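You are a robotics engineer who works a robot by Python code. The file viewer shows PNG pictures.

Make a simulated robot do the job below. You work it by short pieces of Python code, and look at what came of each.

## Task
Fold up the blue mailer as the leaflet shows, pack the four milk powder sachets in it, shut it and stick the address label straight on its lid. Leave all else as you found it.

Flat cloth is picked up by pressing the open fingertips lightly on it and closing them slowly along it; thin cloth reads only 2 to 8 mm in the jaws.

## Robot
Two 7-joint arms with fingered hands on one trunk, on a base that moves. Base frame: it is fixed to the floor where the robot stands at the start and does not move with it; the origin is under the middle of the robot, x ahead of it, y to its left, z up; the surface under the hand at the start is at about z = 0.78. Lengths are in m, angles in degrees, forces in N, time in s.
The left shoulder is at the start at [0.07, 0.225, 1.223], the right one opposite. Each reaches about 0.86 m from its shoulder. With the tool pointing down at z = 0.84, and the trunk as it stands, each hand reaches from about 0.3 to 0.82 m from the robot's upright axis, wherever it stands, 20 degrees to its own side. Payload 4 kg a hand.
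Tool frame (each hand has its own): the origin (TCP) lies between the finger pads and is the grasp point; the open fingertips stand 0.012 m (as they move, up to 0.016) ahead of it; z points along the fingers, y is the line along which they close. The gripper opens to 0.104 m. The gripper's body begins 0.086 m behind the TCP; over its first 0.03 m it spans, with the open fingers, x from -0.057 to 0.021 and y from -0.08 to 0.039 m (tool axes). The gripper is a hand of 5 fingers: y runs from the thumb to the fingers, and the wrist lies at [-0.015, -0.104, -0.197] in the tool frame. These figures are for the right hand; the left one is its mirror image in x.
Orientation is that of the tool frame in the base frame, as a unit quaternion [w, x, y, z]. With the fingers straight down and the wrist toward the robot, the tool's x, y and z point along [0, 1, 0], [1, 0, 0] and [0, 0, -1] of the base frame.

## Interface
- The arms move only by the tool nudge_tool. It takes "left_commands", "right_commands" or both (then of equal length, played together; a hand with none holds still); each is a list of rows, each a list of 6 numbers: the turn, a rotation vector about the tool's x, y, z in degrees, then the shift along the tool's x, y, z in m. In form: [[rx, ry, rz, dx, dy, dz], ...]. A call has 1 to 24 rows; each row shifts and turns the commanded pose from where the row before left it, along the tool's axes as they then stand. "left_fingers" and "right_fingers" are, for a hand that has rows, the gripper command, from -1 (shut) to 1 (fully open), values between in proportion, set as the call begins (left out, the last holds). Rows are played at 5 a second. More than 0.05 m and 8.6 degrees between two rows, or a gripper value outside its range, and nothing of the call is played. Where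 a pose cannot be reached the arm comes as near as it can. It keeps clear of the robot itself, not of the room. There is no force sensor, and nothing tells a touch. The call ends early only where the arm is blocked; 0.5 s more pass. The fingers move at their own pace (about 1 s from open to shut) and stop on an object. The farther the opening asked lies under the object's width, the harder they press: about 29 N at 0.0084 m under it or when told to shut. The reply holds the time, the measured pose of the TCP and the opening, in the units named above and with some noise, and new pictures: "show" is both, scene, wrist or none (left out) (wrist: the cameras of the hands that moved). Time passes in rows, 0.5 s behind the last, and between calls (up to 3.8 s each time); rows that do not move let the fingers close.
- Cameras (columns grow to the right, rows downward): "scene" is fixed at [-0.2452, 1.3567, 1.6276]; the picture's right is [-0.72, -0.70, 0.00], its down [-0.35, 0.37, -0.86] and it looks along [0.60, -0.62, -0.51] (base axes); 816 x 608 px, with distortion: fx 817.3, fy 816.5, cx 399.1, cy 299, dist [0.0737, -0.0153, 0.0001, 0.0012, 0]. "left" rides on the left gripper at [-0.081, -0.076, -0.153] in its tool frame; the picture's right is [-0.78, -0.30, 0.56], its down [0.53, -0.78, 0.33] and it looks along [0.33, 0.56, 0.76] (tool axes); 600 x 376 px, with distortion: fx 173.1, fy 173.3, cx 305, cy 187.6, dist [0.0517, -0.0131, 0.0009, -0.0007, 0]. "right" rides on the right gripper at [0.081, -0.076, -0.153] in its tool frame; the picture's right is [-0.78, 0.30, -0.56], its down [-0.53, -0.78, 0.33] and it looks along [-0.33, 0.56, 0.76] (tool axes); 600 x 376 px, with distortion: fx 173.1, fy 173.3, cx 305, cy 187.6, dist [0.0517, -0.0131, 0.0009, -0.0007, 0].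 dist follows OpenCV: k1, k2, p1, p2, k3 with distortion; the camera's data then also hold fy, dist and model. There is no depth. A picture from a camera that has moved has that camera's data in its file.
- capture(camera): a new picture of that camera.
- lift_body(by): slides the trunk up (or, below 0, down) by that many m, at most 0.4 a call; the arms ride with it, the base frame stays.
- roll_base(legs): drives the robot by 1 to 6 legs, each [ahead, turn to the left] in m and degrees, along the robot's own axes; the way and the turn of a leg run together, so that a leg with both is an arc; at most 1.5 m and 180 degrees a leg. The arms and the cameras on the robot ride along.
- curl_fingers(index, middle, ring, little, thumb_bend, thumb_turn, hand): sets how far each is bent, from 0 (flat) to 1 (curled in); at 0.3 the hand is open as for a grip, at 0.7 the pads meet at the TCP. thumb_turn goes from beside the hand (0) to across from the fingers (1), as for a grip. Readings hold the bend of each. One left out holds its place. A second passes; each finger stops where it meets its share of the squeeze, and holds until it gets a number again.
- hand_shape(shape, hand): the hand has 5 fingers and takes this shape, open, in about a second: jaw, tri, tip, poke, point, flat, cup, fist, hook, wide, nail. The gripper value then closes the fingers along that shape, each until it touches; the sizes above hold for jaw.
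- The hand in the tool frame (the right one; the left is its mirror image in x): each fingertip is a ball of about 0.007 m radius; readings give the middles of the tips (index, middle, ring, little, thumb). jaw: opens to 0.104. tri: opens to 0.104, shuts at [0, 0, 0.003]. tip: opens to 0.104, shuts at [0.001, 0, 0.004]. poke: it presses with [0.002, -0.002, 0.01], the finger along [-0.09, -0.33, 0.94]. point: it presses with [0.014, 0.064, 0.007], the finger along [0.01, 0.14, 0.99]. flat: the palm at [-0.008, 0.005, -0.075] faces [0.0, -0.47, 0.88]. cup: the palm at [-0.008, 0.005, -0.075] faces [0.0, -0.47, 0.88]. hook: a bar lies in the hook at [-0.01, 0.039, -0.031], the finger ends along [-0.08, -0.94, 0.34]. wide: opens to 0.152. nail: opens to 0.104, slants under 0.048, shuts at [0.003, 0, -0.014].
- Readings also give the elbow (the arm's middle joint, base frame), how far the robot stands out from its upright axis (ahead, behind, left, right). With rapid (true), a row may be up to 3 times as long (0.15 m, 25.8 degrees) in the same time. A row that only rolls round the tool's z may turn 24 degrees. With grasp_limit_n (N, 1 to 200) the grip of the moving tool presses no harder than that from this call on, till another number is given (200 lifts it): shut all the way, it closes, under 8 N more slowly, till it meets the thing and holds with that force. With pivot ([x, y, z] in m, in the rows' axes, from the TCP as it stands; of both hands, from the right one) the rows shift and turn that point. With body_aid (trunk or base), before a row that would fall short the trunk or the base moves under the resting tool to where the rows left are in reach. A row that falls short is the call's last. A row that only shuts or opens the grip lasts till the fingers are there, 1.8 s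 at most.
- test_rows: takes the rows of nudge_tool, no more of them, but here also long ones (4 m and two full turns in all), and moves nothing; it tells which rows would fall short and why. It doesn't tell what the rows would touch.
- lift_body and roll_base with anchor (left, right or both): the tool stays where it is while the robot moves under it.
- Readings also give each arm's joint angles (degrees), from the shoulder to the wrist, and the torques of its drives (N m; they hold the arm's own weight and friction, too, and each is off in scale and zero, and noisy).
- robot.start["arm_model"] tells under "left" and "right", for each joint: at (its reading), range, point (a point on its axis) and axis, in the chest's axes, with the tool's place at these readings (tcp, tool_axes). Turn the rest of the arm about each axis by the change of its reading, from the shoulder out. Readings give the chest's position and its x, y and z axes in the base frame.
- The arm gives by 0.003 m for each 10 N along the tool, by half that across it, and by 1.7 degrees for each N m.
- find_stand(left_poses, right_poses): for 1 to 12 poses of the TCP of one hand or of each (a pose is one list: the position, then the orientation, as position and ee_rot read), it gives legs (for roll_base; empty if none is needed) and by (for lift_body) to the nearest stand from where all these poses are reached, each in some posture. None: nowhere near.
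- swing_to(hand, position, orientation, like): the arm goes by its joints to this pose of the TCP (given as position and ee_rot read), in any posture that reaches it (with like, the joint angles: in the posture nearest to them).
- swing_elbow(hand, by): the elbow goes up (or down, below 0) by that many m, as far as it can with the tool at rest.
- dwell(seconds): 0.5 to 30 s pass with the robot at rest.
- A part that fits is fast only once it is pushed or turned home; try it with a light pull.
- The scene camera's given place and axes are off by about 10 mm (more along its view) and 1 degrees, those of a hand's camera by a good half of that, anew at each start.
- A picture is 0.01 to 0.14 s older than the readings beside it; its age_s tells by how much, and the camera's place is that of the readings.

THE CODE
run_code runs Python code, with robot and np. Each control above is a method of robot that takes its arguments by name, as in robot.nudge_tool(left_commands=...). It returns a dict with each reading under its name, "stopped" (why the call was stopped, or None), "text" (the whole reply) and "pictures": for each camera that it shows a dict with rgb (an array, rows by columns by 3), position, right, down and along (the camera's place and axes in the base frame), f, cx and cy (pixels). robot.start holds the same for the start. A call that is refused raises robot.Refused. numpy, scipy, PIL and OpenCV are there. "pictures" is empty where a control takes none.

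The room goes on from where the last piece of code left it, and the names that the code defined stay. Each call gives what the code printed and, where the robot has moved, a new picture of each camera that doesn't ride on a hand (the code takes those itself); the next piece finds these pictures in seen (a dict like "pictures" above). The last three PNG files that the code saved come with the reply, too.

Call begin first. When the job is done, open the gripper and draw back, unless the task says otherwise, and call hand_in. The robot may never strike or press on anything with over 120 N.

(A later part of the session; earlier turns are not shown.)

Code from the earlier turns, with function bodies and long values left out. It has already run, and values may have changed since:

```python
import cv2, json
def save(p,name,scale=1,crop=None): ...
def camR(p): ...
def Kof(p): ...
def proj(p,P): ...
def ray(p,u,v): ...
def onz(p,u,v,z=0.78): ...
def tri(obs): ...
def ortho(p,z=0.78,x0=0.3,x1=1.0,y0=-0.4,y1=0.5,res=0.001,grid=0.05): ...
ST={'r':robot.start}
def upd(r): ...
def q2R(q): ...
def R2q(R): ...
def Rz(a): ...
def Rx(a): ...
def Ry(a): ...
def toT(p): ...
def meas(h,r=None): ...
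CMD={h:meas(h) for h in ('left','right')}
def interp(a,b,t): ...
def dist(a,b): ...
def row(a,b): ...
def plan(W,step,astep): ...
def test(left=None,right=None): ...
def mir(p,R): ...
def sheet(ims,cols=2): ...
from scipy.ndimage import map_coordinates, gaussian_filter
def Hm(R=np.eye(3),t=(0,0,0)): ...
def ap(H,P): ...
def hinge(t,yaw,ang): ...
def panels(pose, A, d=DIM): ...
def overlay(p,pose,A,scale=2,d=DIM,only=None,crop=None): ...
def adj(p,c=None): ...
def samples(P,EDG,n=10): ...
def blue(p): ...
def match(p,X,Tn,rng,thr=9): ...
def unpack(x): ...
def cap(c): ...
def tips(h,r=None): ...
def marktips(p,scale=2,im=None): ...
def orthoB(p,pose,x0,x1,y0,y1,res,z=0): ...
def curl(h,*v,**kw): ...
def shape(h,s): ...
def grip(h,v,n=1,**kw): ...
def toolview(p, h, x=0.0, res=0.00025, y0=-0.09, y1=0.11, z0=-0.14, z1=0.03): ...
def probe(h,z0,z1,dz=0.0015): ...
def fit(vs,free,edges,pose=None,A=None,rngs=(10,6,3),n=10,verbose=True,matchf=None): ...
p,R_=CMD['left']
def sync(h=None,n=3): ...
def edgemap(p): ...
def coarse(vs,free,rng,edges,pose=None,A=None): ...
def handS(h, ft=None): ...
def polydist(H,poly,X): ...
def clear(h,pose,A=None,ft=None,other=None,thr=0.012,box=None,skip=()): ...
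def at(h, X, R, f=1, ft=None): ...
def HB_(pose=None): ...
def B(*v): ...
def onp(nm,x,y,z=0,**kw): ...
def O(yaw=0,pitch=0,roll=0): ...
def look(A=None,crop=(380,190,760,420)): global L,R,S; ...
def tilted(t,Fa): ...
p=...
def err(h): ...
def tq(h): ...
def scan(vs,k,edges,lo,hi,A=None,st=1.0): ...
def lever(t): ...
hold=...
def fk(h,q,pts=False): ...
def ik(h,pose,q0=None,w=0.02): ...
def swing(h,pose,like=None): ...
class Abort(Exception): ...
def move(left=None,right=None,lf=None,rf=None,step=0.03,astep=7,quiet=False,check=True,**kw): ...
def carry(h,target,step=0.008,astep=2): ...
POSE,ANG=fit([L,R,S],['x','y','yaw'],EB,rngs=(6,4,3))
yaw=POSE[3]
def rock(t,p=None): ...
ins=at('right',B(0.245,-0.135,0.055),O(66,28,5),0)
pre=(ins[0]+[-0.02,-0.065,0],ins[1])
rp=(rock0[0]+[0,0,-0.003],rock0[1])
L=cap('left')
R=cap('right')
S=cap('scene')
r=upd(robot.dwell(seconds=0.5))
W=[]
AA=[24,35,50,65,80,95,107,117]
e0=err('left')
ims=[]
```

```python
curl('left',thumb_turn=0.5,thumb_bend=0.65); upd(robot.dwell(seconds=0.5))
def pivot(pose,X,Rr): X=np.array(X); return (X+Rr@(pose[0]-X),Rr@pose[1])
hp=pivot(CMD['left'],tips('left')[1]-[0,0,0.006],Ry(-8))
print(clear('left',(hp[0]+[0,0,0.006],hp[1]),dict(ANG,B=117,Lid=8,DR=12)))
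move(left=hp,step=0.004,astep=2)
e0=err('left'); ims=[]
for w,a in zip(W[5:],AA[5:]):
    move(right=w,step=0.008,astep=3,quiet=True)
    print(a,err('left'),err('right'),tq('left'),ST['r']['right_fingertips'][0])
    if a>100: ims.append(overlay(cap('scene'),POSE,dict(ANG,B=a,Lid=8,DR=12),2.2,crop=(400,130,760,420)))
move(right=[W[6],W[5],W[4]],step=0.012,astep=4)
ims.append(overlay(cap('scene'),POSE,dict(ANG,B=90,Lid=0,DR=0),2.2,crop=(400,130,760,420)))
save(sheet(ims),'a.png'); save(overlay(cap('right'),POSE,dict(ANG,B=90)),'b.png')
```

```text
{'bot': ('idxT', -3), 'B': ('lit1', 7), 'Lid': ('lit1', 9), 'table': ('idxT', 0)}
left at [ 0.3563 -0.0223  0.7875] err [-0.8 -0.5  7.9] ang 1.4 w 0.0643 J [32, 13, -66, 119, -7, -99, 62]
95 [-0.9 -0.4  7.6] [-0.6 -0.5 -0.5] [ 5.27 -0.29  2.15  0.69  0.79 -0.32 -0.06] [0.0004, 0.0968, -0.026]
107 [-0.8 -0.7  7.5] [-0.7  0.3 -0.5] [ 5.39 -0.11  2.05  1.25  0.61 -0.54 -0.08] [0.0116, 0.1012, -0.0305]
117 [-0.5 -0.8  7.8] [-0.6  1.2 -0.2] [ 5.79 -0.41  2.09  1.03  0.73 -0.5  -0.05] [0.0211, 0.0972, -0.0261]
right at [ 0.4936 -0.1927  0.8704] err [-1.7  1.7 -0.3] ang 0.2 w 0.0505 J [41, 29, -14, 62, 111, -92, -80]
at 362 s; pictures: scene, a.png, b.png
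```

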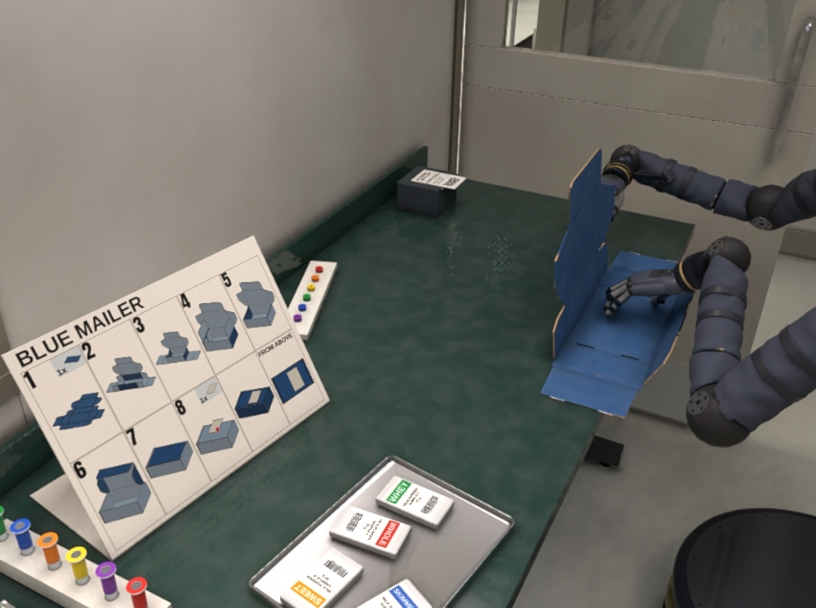

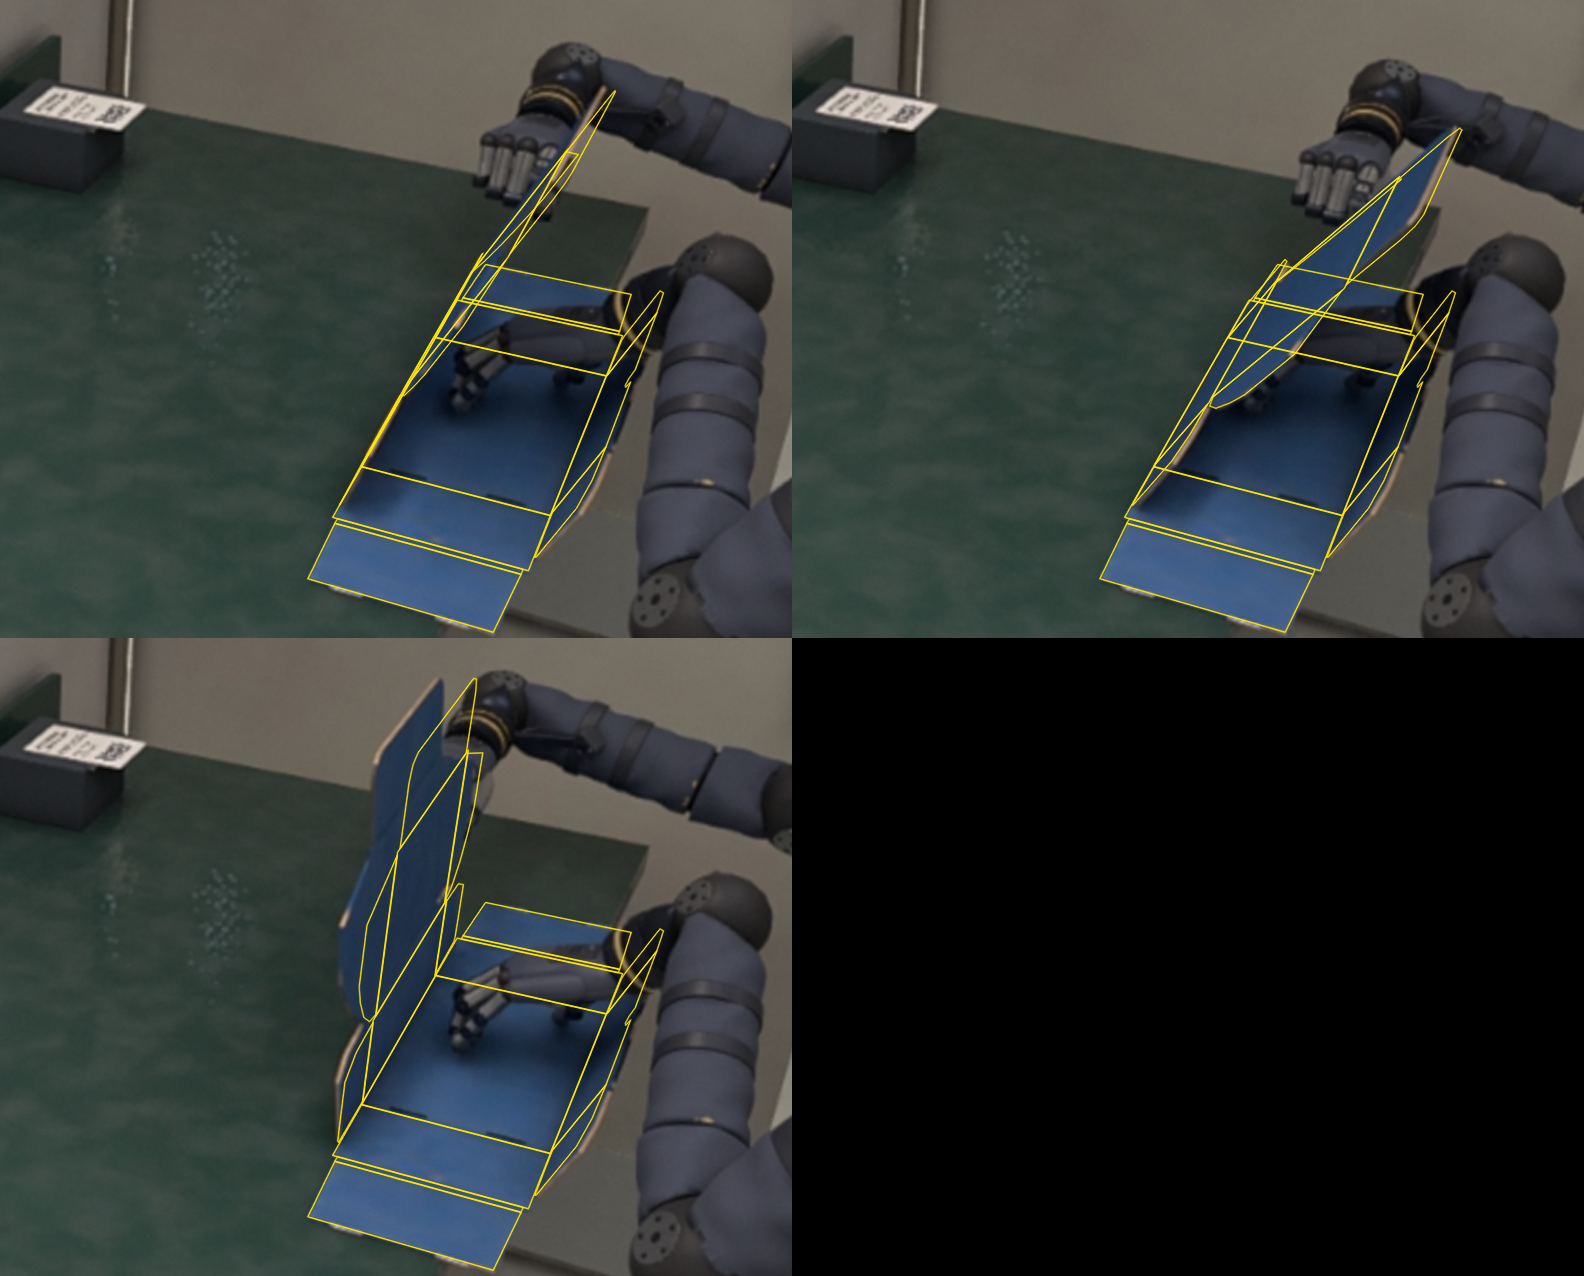

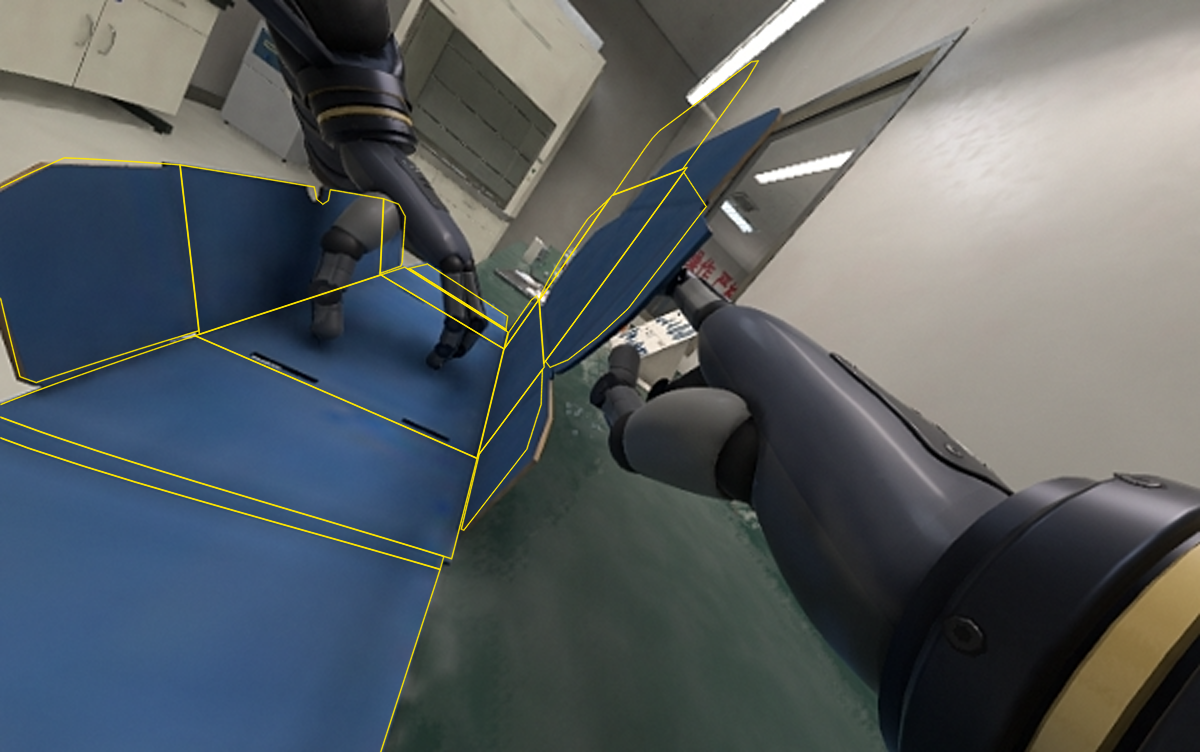

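```python
def gscore(p,X,Tn,key='_g'):
    if key not in p:
        f=cv2.cvtColor(p['rgb'],cv2.COLOR_RGB2LAB).astype(np.float32); f[...,0]*=0.5
        f=np.stack([gaussian_filter(f[...,i],0.9) for i in range(3)],2); p[key]=(np.gradient(f,axis=1),np.gradient(f,axis=0))
    gx,gy=p[key]; uv=proj(p,X); t=proj(p,X+0.001*Tn)-uv; t/=np.linalg.norm(t,axis=1,keepdims=True)+1e-12
    s=0
    for i in range(3):
        s=s+(-t[:,1]*map_coordinates(gx[...,i],[uv[:,1],uv[:,0]],order=1,cval=0)+t[:,0]*map_coordinates(gy[...,i],[uv[:,1],uv[:,0]],order=1,cval=0))**2
    return np.sqrt(np.sqrt(s))
FREE={'F':[('F',1),('F',6)],'T':[('T',0),('T',3),('T',6)],'DL':[('DL',2),('DL',3),('DL',4)],'DR':[('DR',2),('DR',3),('DR',4)],
      'SL':[('SL',0),('SL',2)],'SR':[('SR',0),('SR',2)],'IL':[('IL',0),('IL',1),('IL',2)],'IR':[('IR',0),('IR',1),('IR',2)]}
for k in ('EFL','EFR','EBL','EBR'): FREE[k]=[(k,0),(k,2),(k,3),(k,4)]
def gscan(vs,k,names,lo,hi,A=None,st=1.0,pose=None,top=4):
    A=dict(ANG if A is None else A); E=sum([FREE[n] for n in names],[]); out=[]
    for a in np.arange(lo,hi+.01,st):
        for kk in ([k] if isinstance(k,str) else k): A[kk]=a
        X,Tn=samples(panels(POSE if pose is None else pose,A),E,8); out.append((round(float(sum(gscore(p,X,Tn).mean() for p in vs)),2),float(a)))
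    out.sort(reverse=True); print(k,out[:top]); return out[0][1]
move(right=(CMD['right'][0]+[0.03,-0.02,0],None),step=0.012)
L=cap('left');R=cap('right');S=cap('scene')
ANG['B']=gscan([L,R,S],'B',['EBL','EBR'],70,100)
ANG['Lid']=gscan([L,R,S],'Lid',['T','DL'],-10,15)
ANG['DR']=gscan([L,R,S],'DR',['DR'],-10,25)
ANG['F']=gscan([L,R,S],'F',['F','EFL','EFR'],50,90)
look(crop=(400,130,760,420))
```

```text
right at [ 0.5246 -0.2152  0.8703] err [-0.6 -0.8 -0.4] ang 0.3 w 0.0505 J [50, 28, -16, 47, 109, -97, -87]
B [(6.41, 78.0), (6.2, 79.0), (6.07, 77.0), (6.03, 76.0)]
Lid [(7.23, 1.0), (7.23, 0.0), (6.64, 2.0), (5.61, -1.0)]
DR [(5.68, 6.0), (5.17, 5.0), (4.97, 8.0), (4.81, 9.0)]
F [(4.16, 66.0), (3.97, 67.0), (3.94, 65.0), (3.82, 64.0)]
at 363 s; pictures: scene, a.png, b.png
```

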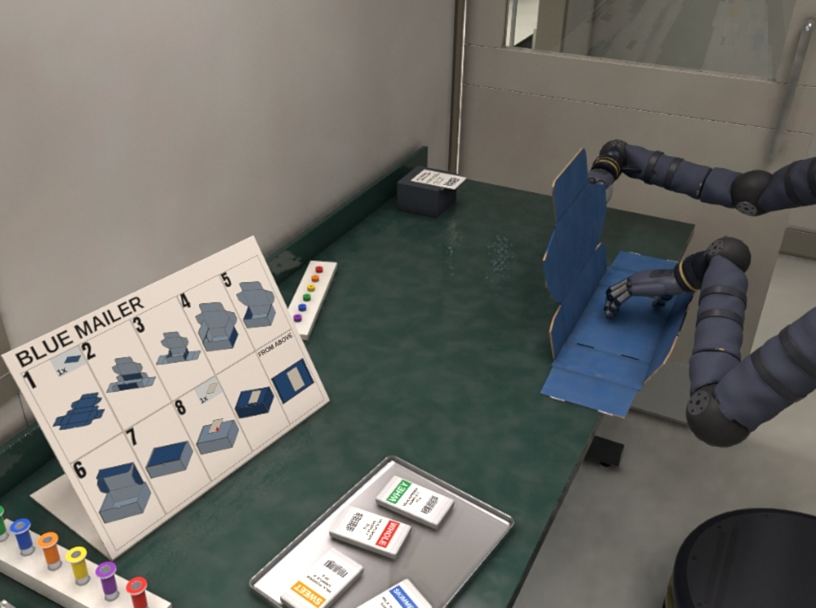

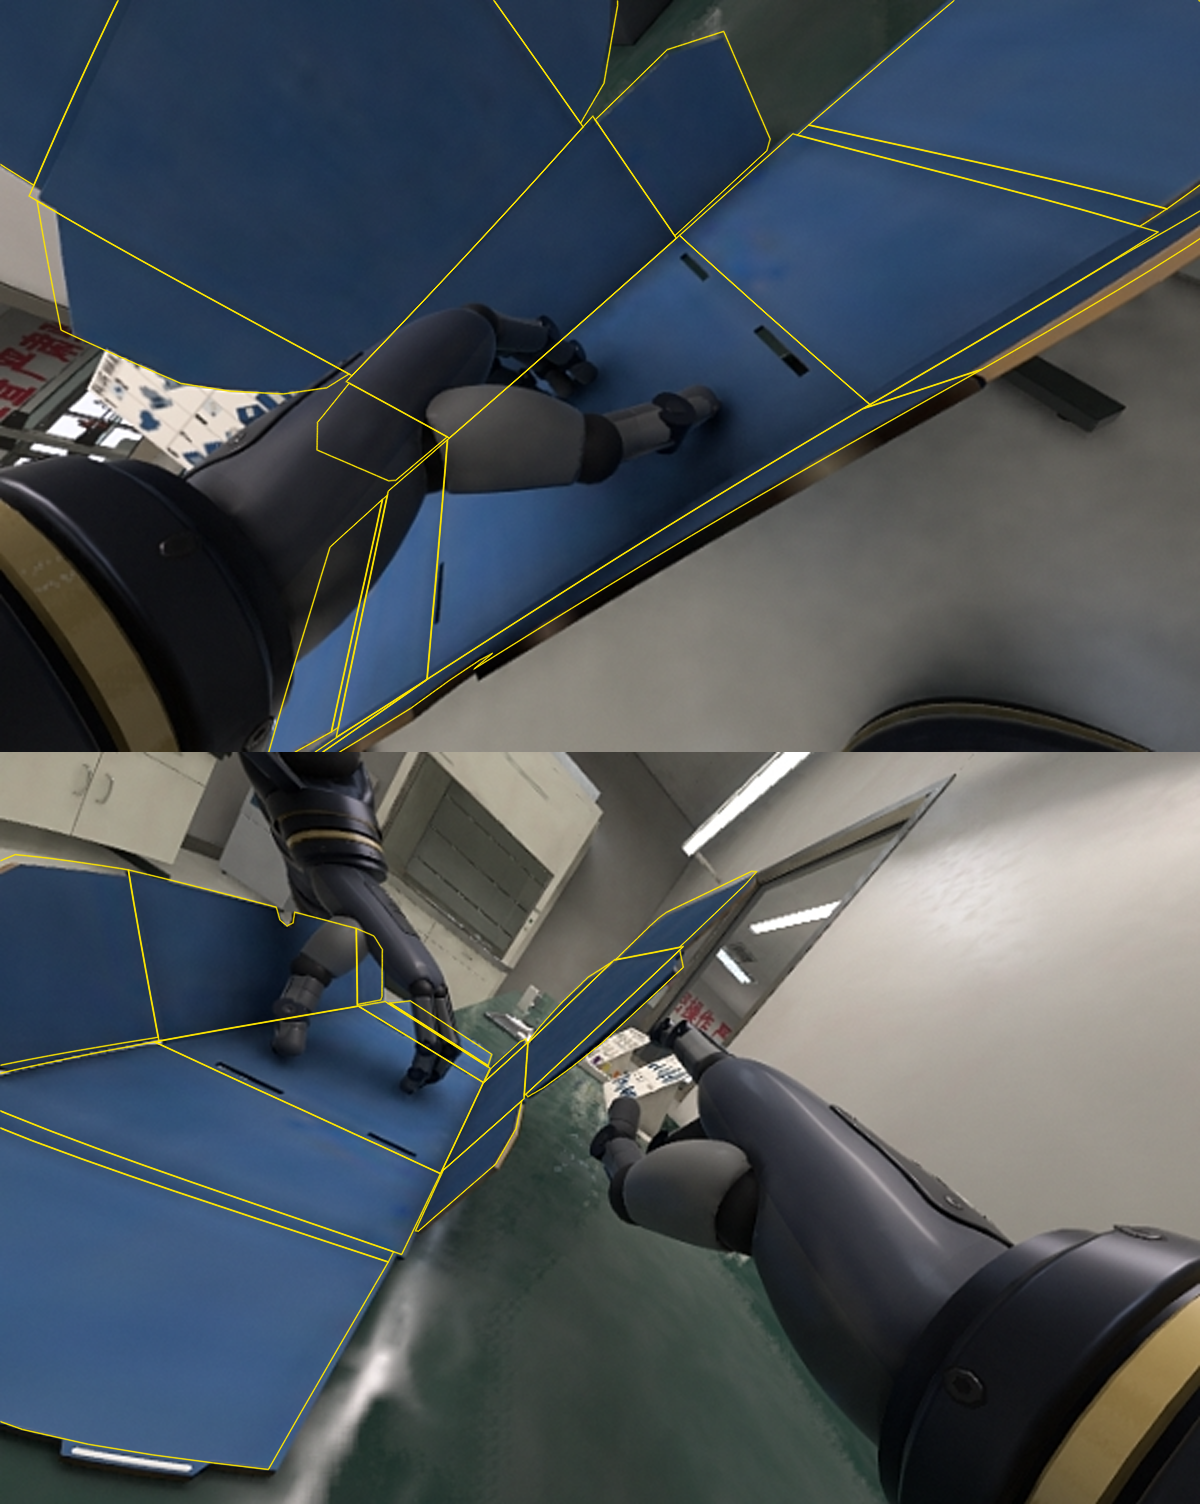

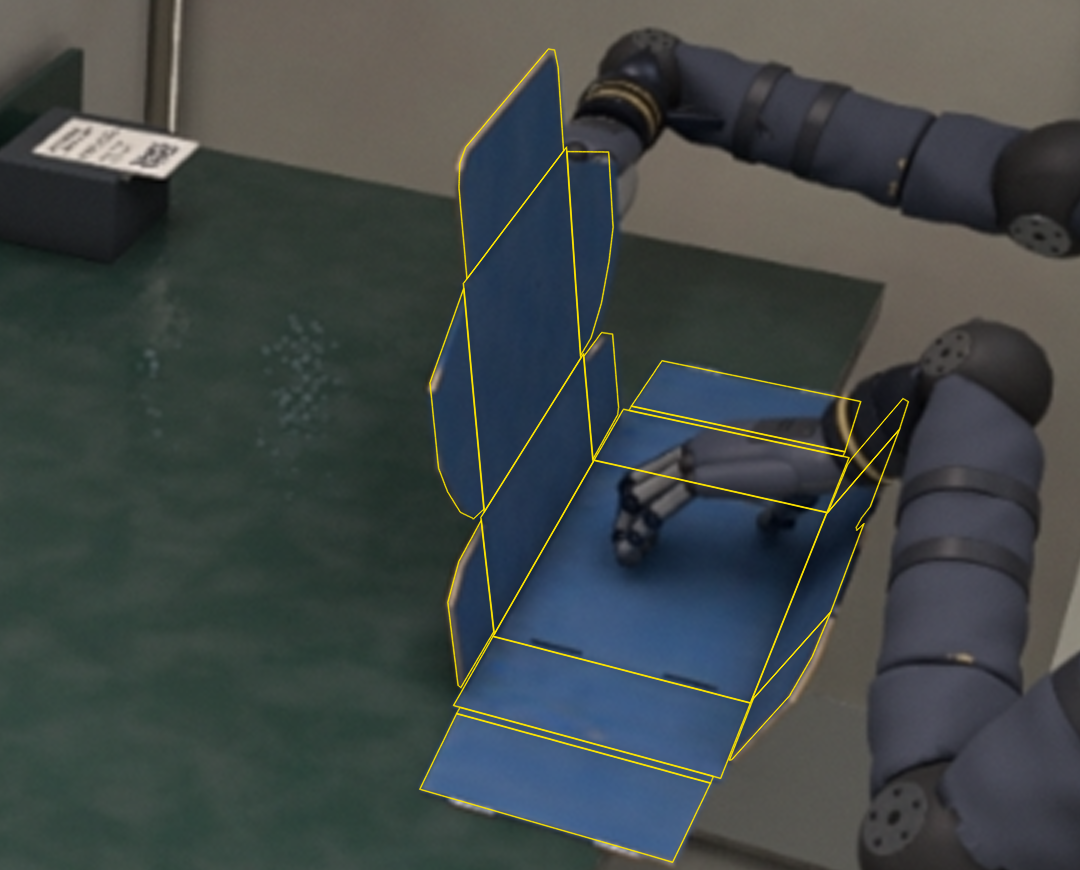

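```python
def bw(a,lid=8,dr=12,yw=90,pt=40):
    A=dict(ANG,B=a,Lid=lid,DR=dr); X=ap(panels(POSE,A)['DR'][0],[(0.024,0.09,-0.010)])[0]; return at('right',X,O(yw,pt),0,FT_PT)
FT_PT=np.array([[0.0122,0.0979,-0.0264],[-0.0095,-0.0069,-0.057],[-0.0249,-0.01,-0.0633],[-0.0373,-0.0098,-0.0669],[0.0183,0.0315,-0.0264]])
move(right=[bw(a) for a in (72,85,100,110,117)],step=0.012,astep=4)
L=cap('left');R=cap('right');S=cap('scene')
A=dict(ANG); A['B']=gscan([L,R,S],'B',['EBL','EBR'],100,125,A); A['Lid']=gscan([L,R,S],'Lid',['T','DL'],-5,30,A); A['DR']=gscan([L,R,S],'DR',['DR'],-5,35,A)
look(A,crop=(400,130,760,420))
```

```text
right at [ 0.3877 -0.2004  0.8466] err [-0.4  0.3 -1.8] ang 0.2 w 0.0582 J [20, 38, -9, 88, 116, -87, -76]
B [(5.63, 121.0), (5.2, 122.0), (5.19, 120.0), (5.01, 119.0)]
Lid [(5.05, 4.0), (4.52, 0.0), (4.36, 5.0), (4.24, 1.0)]
DR [(5.03, 8.0), (5.01, 7.0), (4.64, 3.0), (4.58, 6.0)]
at 368 s; pictures: scene, a.png, b.png
```

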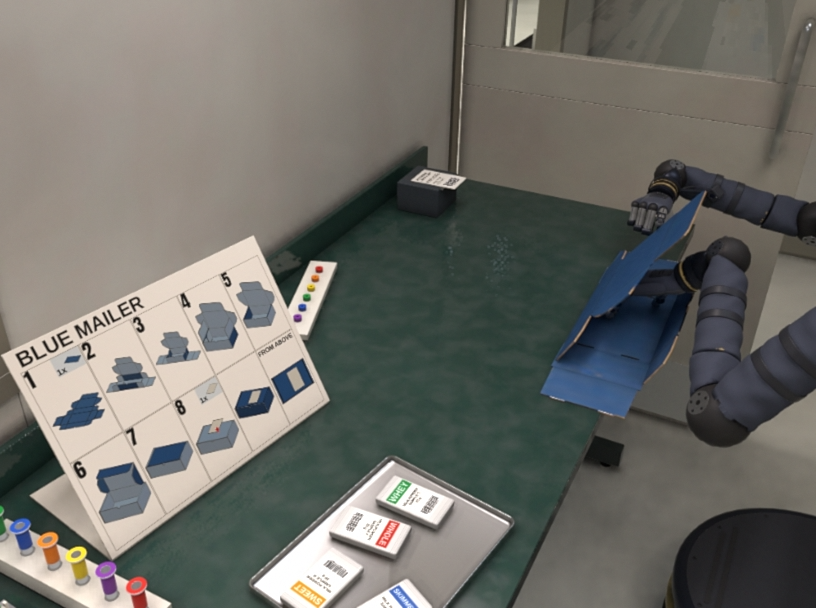

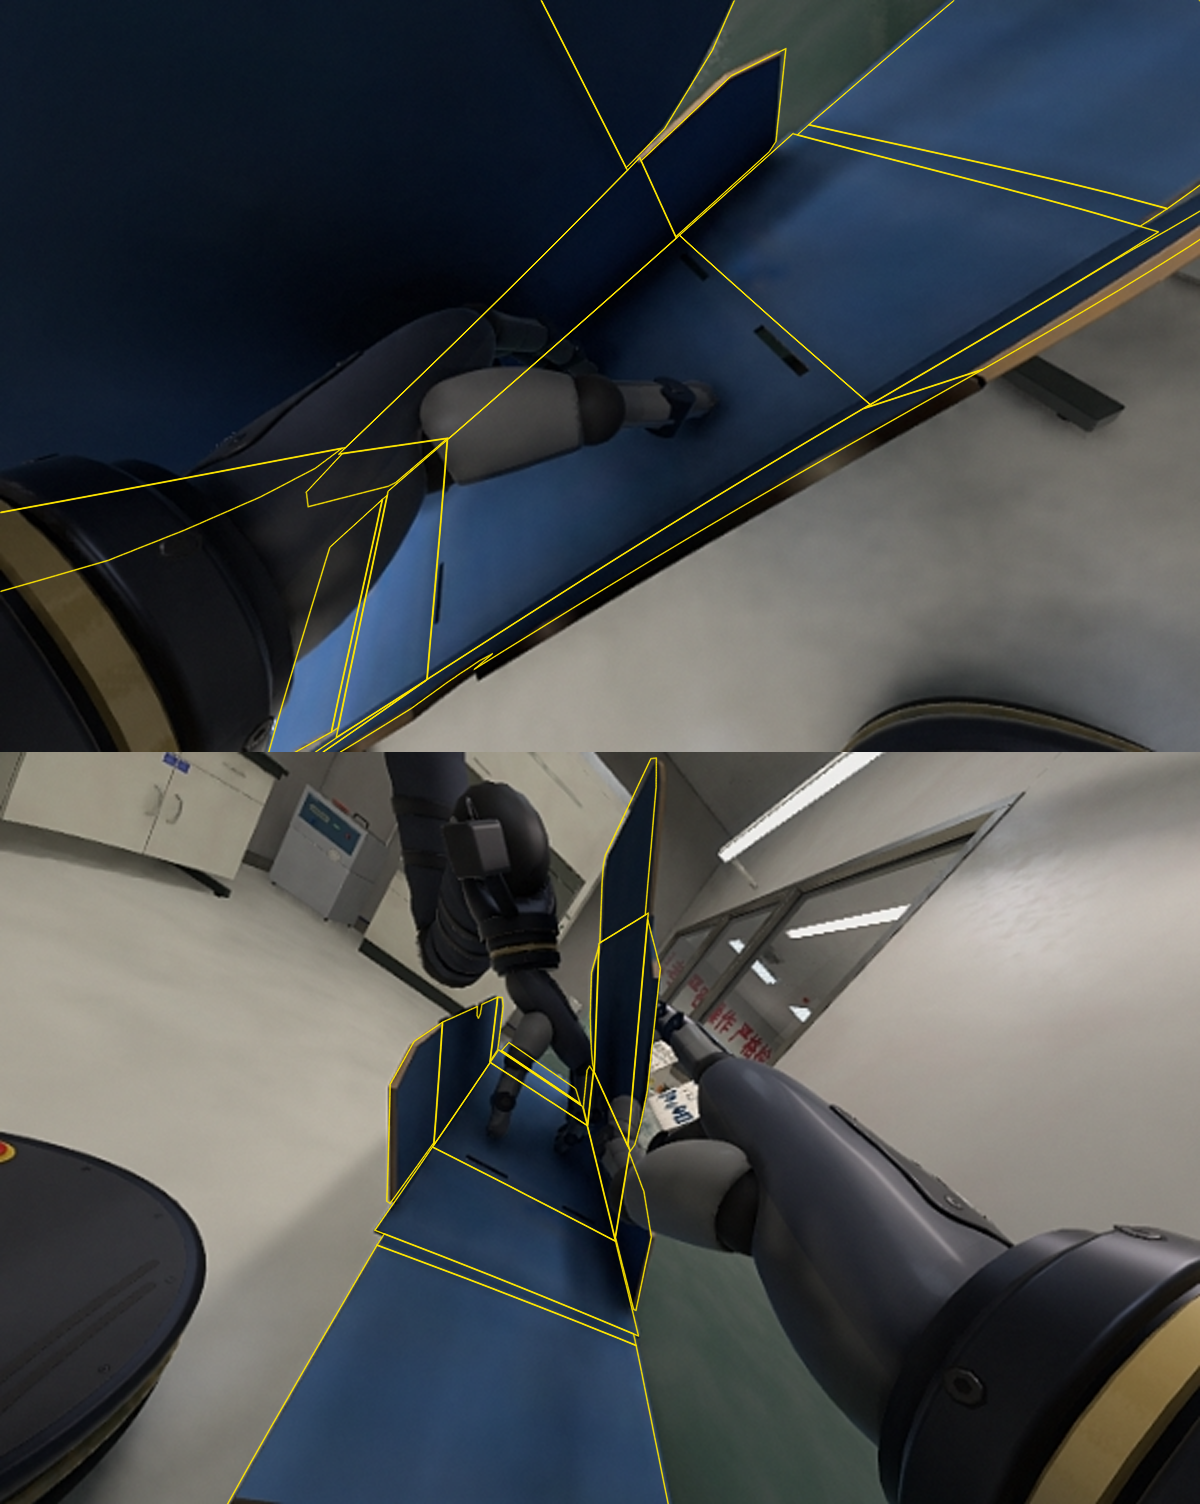

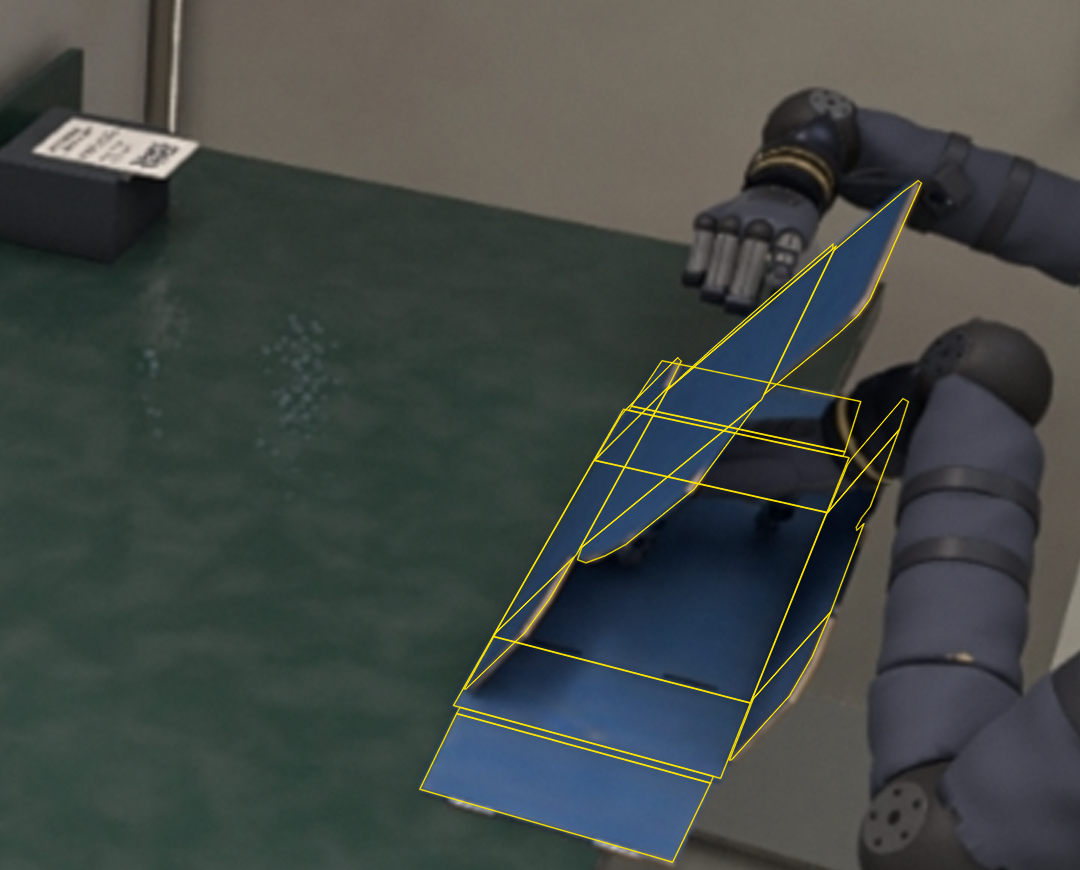

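```python
upd(robot.dwell(seconds=25))
def relB():
    global L,R,S
    move(right=[bw(a) for a in (110,100,85,68)],step=0.014,astep=4,quiet=True)
    L=cap('left');R=cap('right');S=cap('scene')
    ANG['B']=gscan([L,R,S],'B',['EBL','EBR','T'],70,100)
relB()
look(crop=(400,130,760,420))
```

```text
B [(5.17, 97.0), (4.89, 98.0), (4.7, 96.0), (4.7, 95.0)]
at 397 s; pictures: scene, a.png, b.png
```

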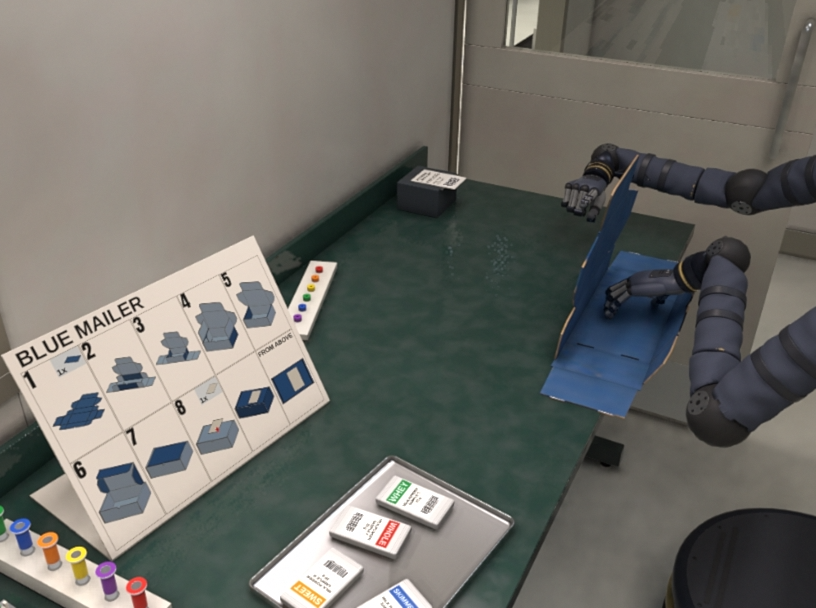

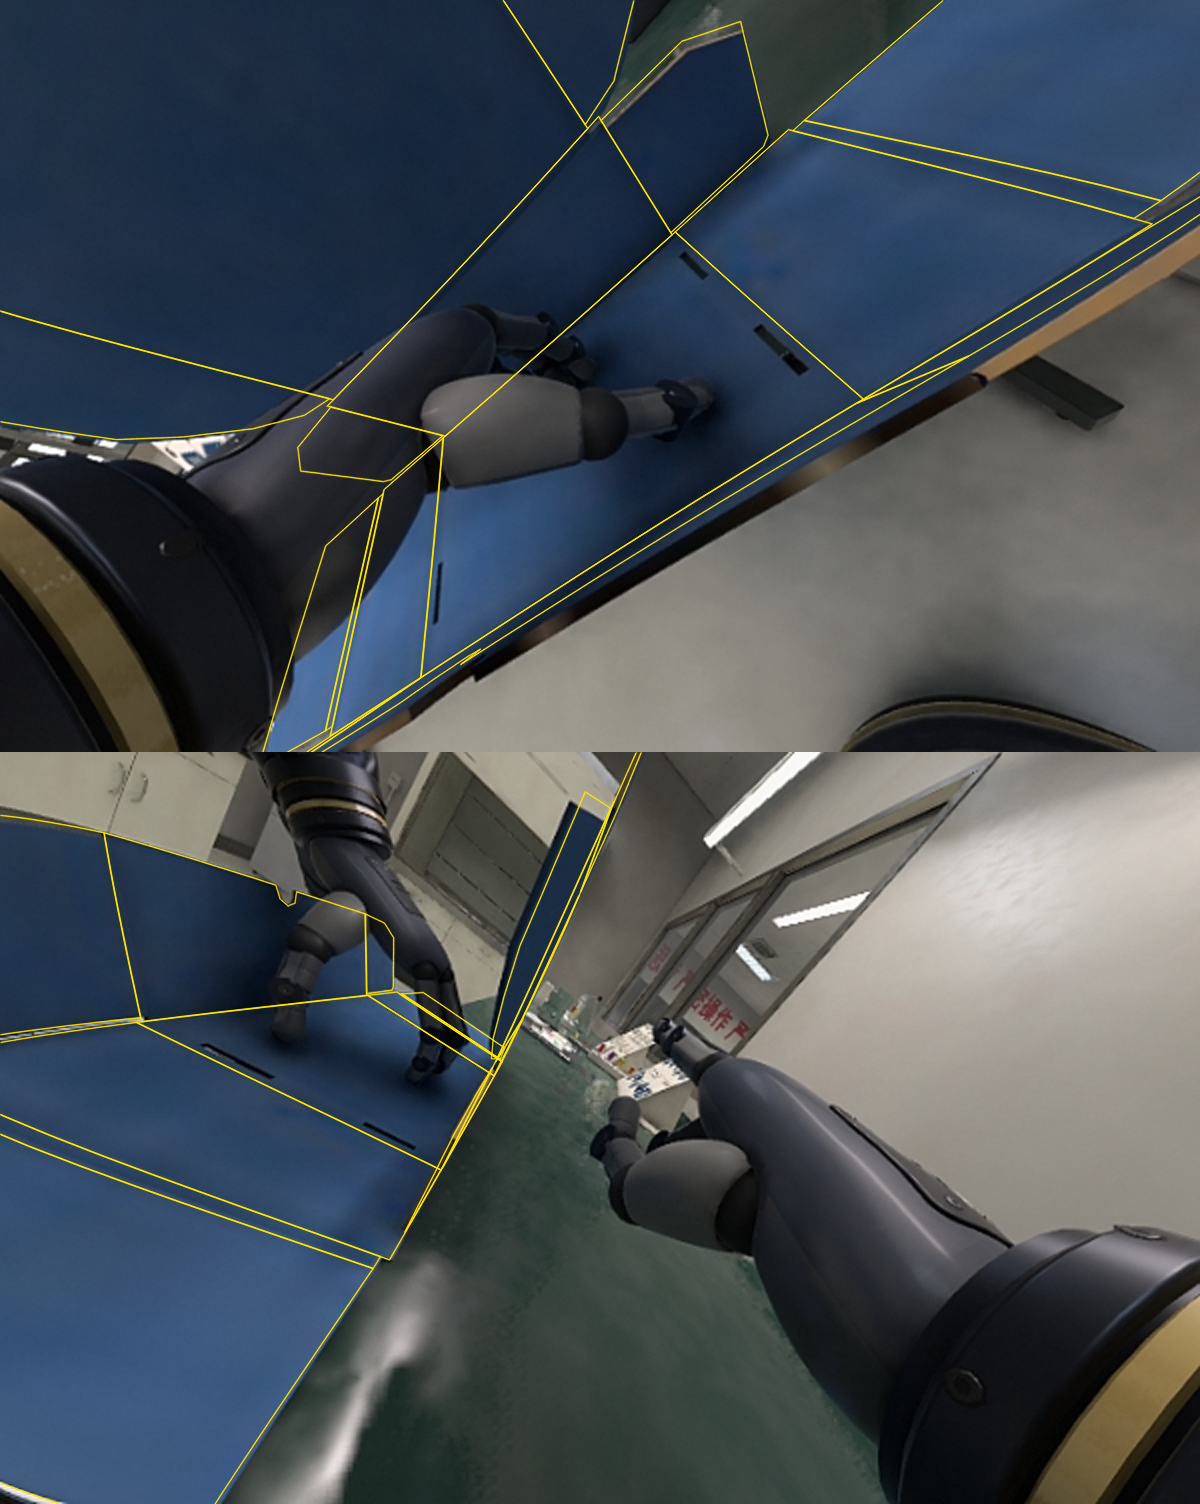

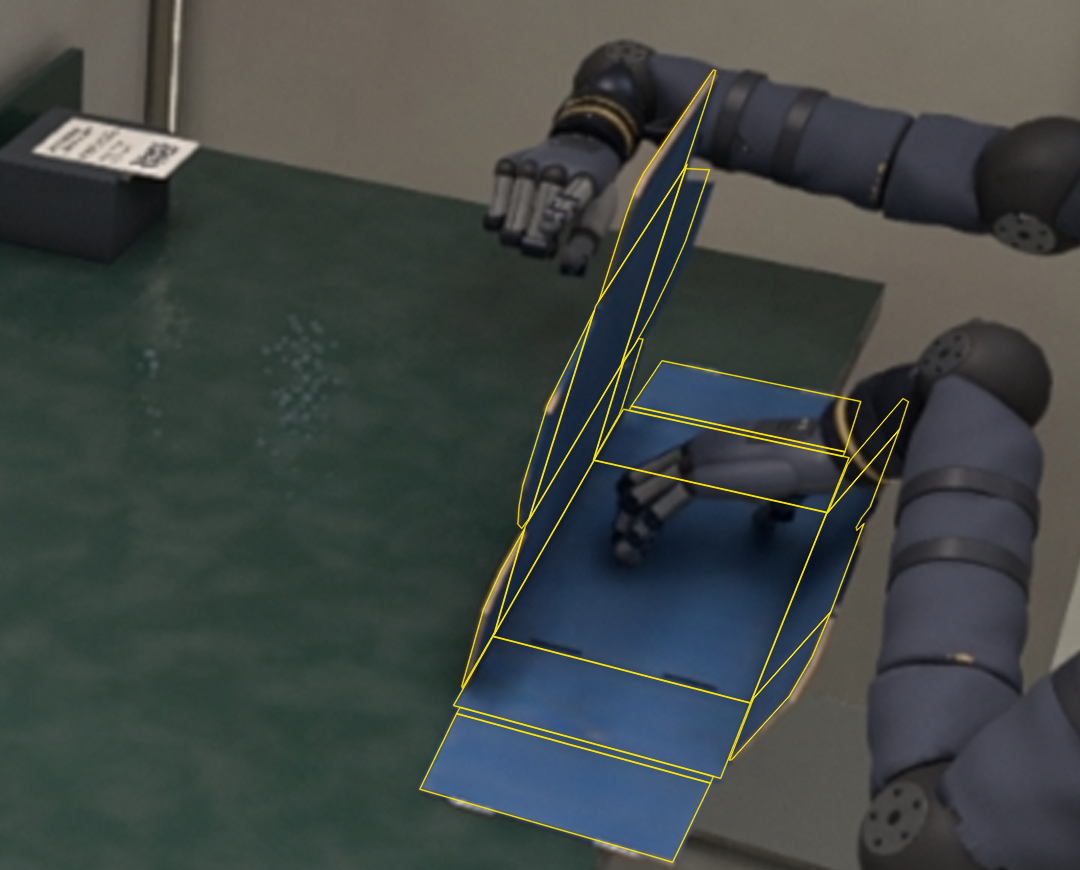

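```python
ANG.update(B=96,Lid=1,DR=9,F=66)
move(right=(CMD['right'][0]+[0,-0.13,0.02],None))
p,R_=CMD['left']; move(left=(p+[-0.005,0,0.025],R_),step=0.01)
move(left=(p+[-0.035,0.04,0.13],R_))
shape('left','jaw')
upd(robot.lift_body(by=0.06)); upd(robot.roll_base(legs=[[-0.05,0]])); sync()
JAW={'right':np.array([[0.006,0.0589,0.003],[-0.0113,0.0594,0.0037],[-0.0278,0.0582,0.0004],[-0.0425,0.0571,-0.0191],[-0.0005,-0.0593,0.0026]])}; JAW['left']=JAW['right']*[-1,1,1]
hold=(B(-0.008,0.04,0.011),O(yaw-80,0,0))
print(clear('left',hold,dict(ANG,F=113)),np.round(ik('left',hold)[0]))
def fw(a,yw=30,pt=22): return at('right',onp('F',0.066,0.04,-0.009,F=a),O(yw,pt),0,FT_PT)
for a in (55,70,90,113): print(a,clear('right',fw(a),dict(ANG,F=max(a,66)),FT_PT,other=hold),np.round(ik('right',fw(a))[0]))
L=cap('left');R=cap('right');S=cap('scene'); gscan([L,R,S],'B',['EBL','EBR','T'],80,105)
print(CMD)
```

```text
Traceback (most recent call last):
  File "code52", line 3, in <module>
    move(right=(CMD['right'][0]+[0,-0.13,0.02],None))
    ~~~~^^^^^^^^^^^^^^^^^^^^^^^^^^^^^^^^^^^^^^^^^^^^^
  File "code40", line 12, in move
    if 'every row is in reach' not in t: raise Abort(t[:500])
                                         ^^^^^^^^^^^^^^^^^^^^
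Abort: right hand would fall short: row 5 (row 5: the arm is stretched; short by 0.026 m and 0.0 degrees; the last pose is in reach with the trunk moved by -0.1 m; with body_aid the robot looks for a place from which the rows are in reach)
right fingertips at the last pose, as now bent (base frame): [[0.571, -0.117, 0.964], [0.62, -0.207, 0.919], [0.636, -0.208, 0.922], [0.648, -0.208, 0.925], [0.58, -0.167, 0.92]]
at 397 s; pictures: scene
```

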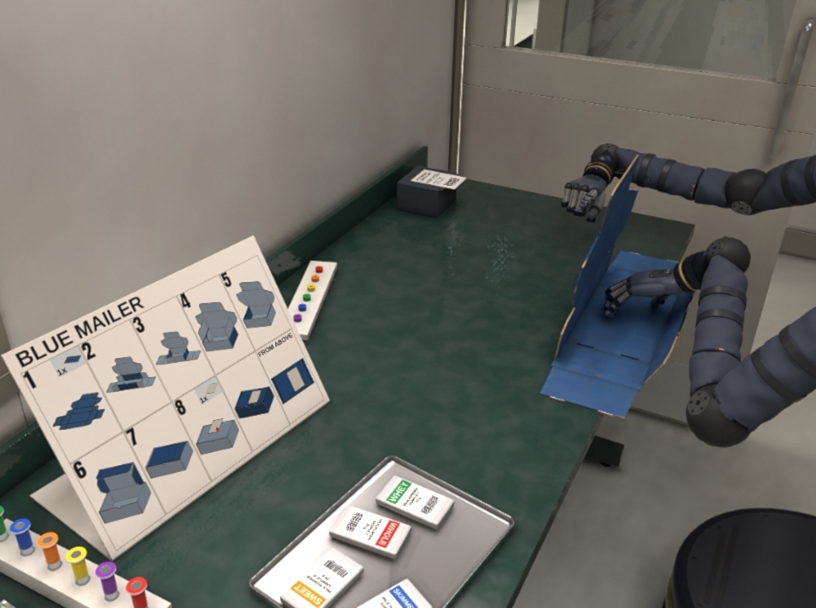

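```python
def pathclear(h,w,A=None,ft=None,skip=(),thr=0.012,box=None):
    w=[w] if isinstance(w,tuple) else w; P=plan({h:w},0.012,5)[h]; oh='left' if h=='right' else 'right'; out={}
    for i,p in enumerate(P):
        for k,v in clear(h,p,A,ft,other=meas(oh),thr=thr,skip=skip,box=box).items():
            if k not in skip and (k not in out or v[-1]<out[k][-2]): out[k]=v+(round(i/max(1,len(P)-1),2),)
    return out
def smove(h,w,skip=(),lim=1,**kw):
    c=pathclear(h,w,skip=skip); bad={k:v for k,v in c.items() if v[-2]<lim}
    if bad: raise Abort('clearance %s'%c)
    if c: print('near',c)
    return move(**{h:w},**kw)
smove('right',[(CMD['right'][0]+[-0.03,-0.09,0.01],None),([0.38,-0.31,0.88],O(80,30))])
p,R_=CMD['left']; move(left=(p+[-0.005,0,0.025],R_),step=0.01)
smove('left',(p+[-0.035,0.04,0.13],R_))
shape('left','jaw')
upd(robot.lift_body(by=0.06)); upd(robot.roll_base(legs=[[-0.05,0]])); sync()
JAW={'right':np.array([[0.006,0.0589,0.003],[-0.0113,0.0594,0.0037],[-0.0278,0.0582,0.0004],[-0.0425,0.0571,-0.0191],[-0.0005,-0.0593,0.0026]])}; JAW['left']=JAW['right']*[-1,1,1]
hold=(B(-0.008,0.04,0.011),O(yaw-80,0,0))
print(clear('left',hold,dict(ANG,F=113)),np.round(ik('left',hold)[0]))
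def fw(a,yw=30,pt=22): return at('right',onp('F',0.066,0.04,-0.009,F=a),O(yw,pt),0,FT_PT)
for a in (55,70,90,113): print(a,clear('right',fw(a),dict(ANG,F=max(a,66)),FT_PT,other=hold),np.round(ik('right',fw(a))[0]))
L=cap('left');R=cap('right');S=cap('scene'); gscan([L,R,S],'B',['EBL','EBR','T'],80,105)
print(CMD['left'][0],CMD['right'][0])
```

```text
right at [ 0.3788 -0.3107  0.8798] err [-1.2 -0.7 -0.2] ang 0.4 w 0.0528 J [14, 53, 1, 91, 118, -86, -72]
left at [ 0.352  -0.021   0.8049] err [-0.1  0.7  0.3] ang 0.1 w 0.0773 J [32, 12, -64, 122, -5, -103, 60]
left at [0.3213 0.0199 0.9093] err [-0.8  1.6 -0.3] ang 0.2 w 0.0774 J [101, 20, -104, 136, 48, -94, 114]
{'bot': ('midT', 0), 'F': ('th1', 9), 'B': ('lit1', 11), 'Lid': ('lit1', 10), 'table': ('midT', 3)} [ 32.  18. -38.  92.  58. -78. -39.]
55 {} [ -9.  52. -53. 134. -28. -42.  59.]
70 {'F': ('idxT', 1)} [ -7.  51. -51. 134. -22. -43.  55.]
90 {'F': ('idxT', 1)} [ -5.  49. -48. 134. -15. -43.  49.]
113 {'F': ('idxT', 1)} [ -3.  46. -45. 130.  -8. -42.  44.]
B [(6.13, 100.0), (6.11, 99.0), (6.08, 98.0), (6.01, 97.0)]
[0.2709 0.0191 0.9682] [ 0.3309 -0.3108  0.9383]
at 408 s; pictures: scene
```

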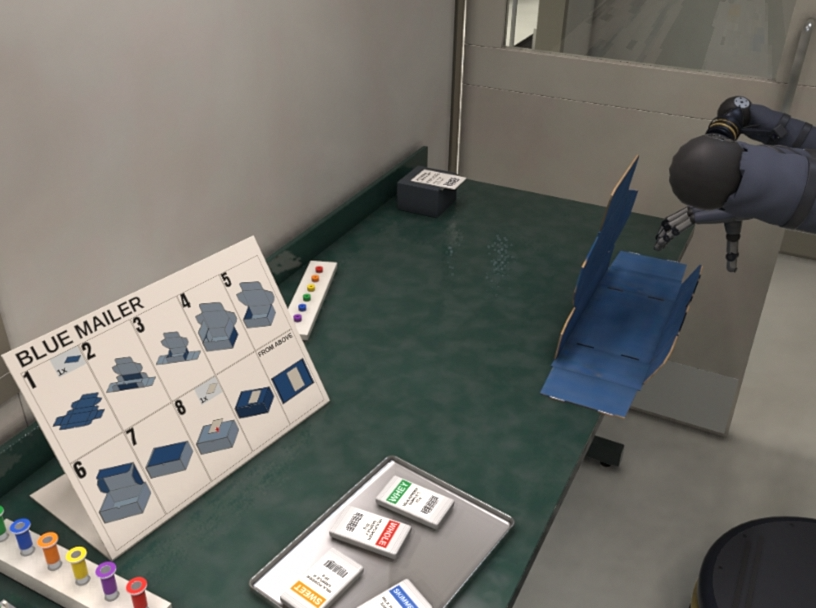

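```python
upd(robot.roll_base(legs=[[-0.06,0]],anchor='both')); upd(robot.lift_body(by=0.03,anchor='both'))
r=upd(robot.swing_elbow(hand='left',by=-0.3)); print(r['left_joint angles'],r['left_elbow'],r['chest position']); sync()
smove('left',[([0.33,0.06,0.93],O(-50,0)),(hold[0]+[-0.005,0,0.10],hold[1]),(hold[0]+[0,0,0.012],hold[1])])
move(left=(hold[0]+[0,0,-0.007],hold[1]),step=0.005)
smove('right',[([0.22,-0.22,0.86],O(40,22)),(fw(55)[0]+[-0.01,0,0.005],fw(55)[1])])
print(ST['r']['right_fingertips'][0])
L=cap('left');R=cap('right');S=cap('scene')
POSE,ANG=fit([L,R,S],['x','y','yaw'],FREE['IL']+FREE['IR'],rngs=(4,3))
ANG['B']=gscan([L,R,S],'B',['EBL','EBR','T'],80,105)
look(crop=(400,130,760,420))
```

```text
[33.7, 8.6, -48.1, 125.9, -0.6, -110.2, 44.8] [-0.0032, 0.2684, 0.9427] [-0.1839, -0.0526, 1.2056]
near {'Lid': ('lit1', 2, 0.67), 'B': ('lit1', 10, 1.0), 'bot': ('midT', 12, 1.0)}
left at [0.3693 0.035  0.8056] err [-0.7  1.2  0.6] ang 0.3 w 0.1037 J [42, 16, -43, 74, 64, -71, -47]
left at [0.3715 0.0335 0.7915] err [ 1.5 -0.2  5.5] ang 1.2 w 0.1029 J [40, 16, -43, 73, 64, -69, -49]
near {'F': ('idxT', 9, 0.85)}
right at [ 0.1817 -0.1034  0.7779] err [-2.1 -2.7  3.1] ang 0.1 w 0.0528 J [-28, 13, -13, 125, 22, -38, -19]
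[0.0118, 0.0983, -0.0267]
fit n 76 med 0.15 {'x': 0.3795, 'y': -0.0066, 'yaw': 1.8}
B [(4.2, 98.0), (4.12, 97.0), (4.05, 99.0), (4.0, 101.0)]
at 424 s; pictures: scene, a.png, b.png
```

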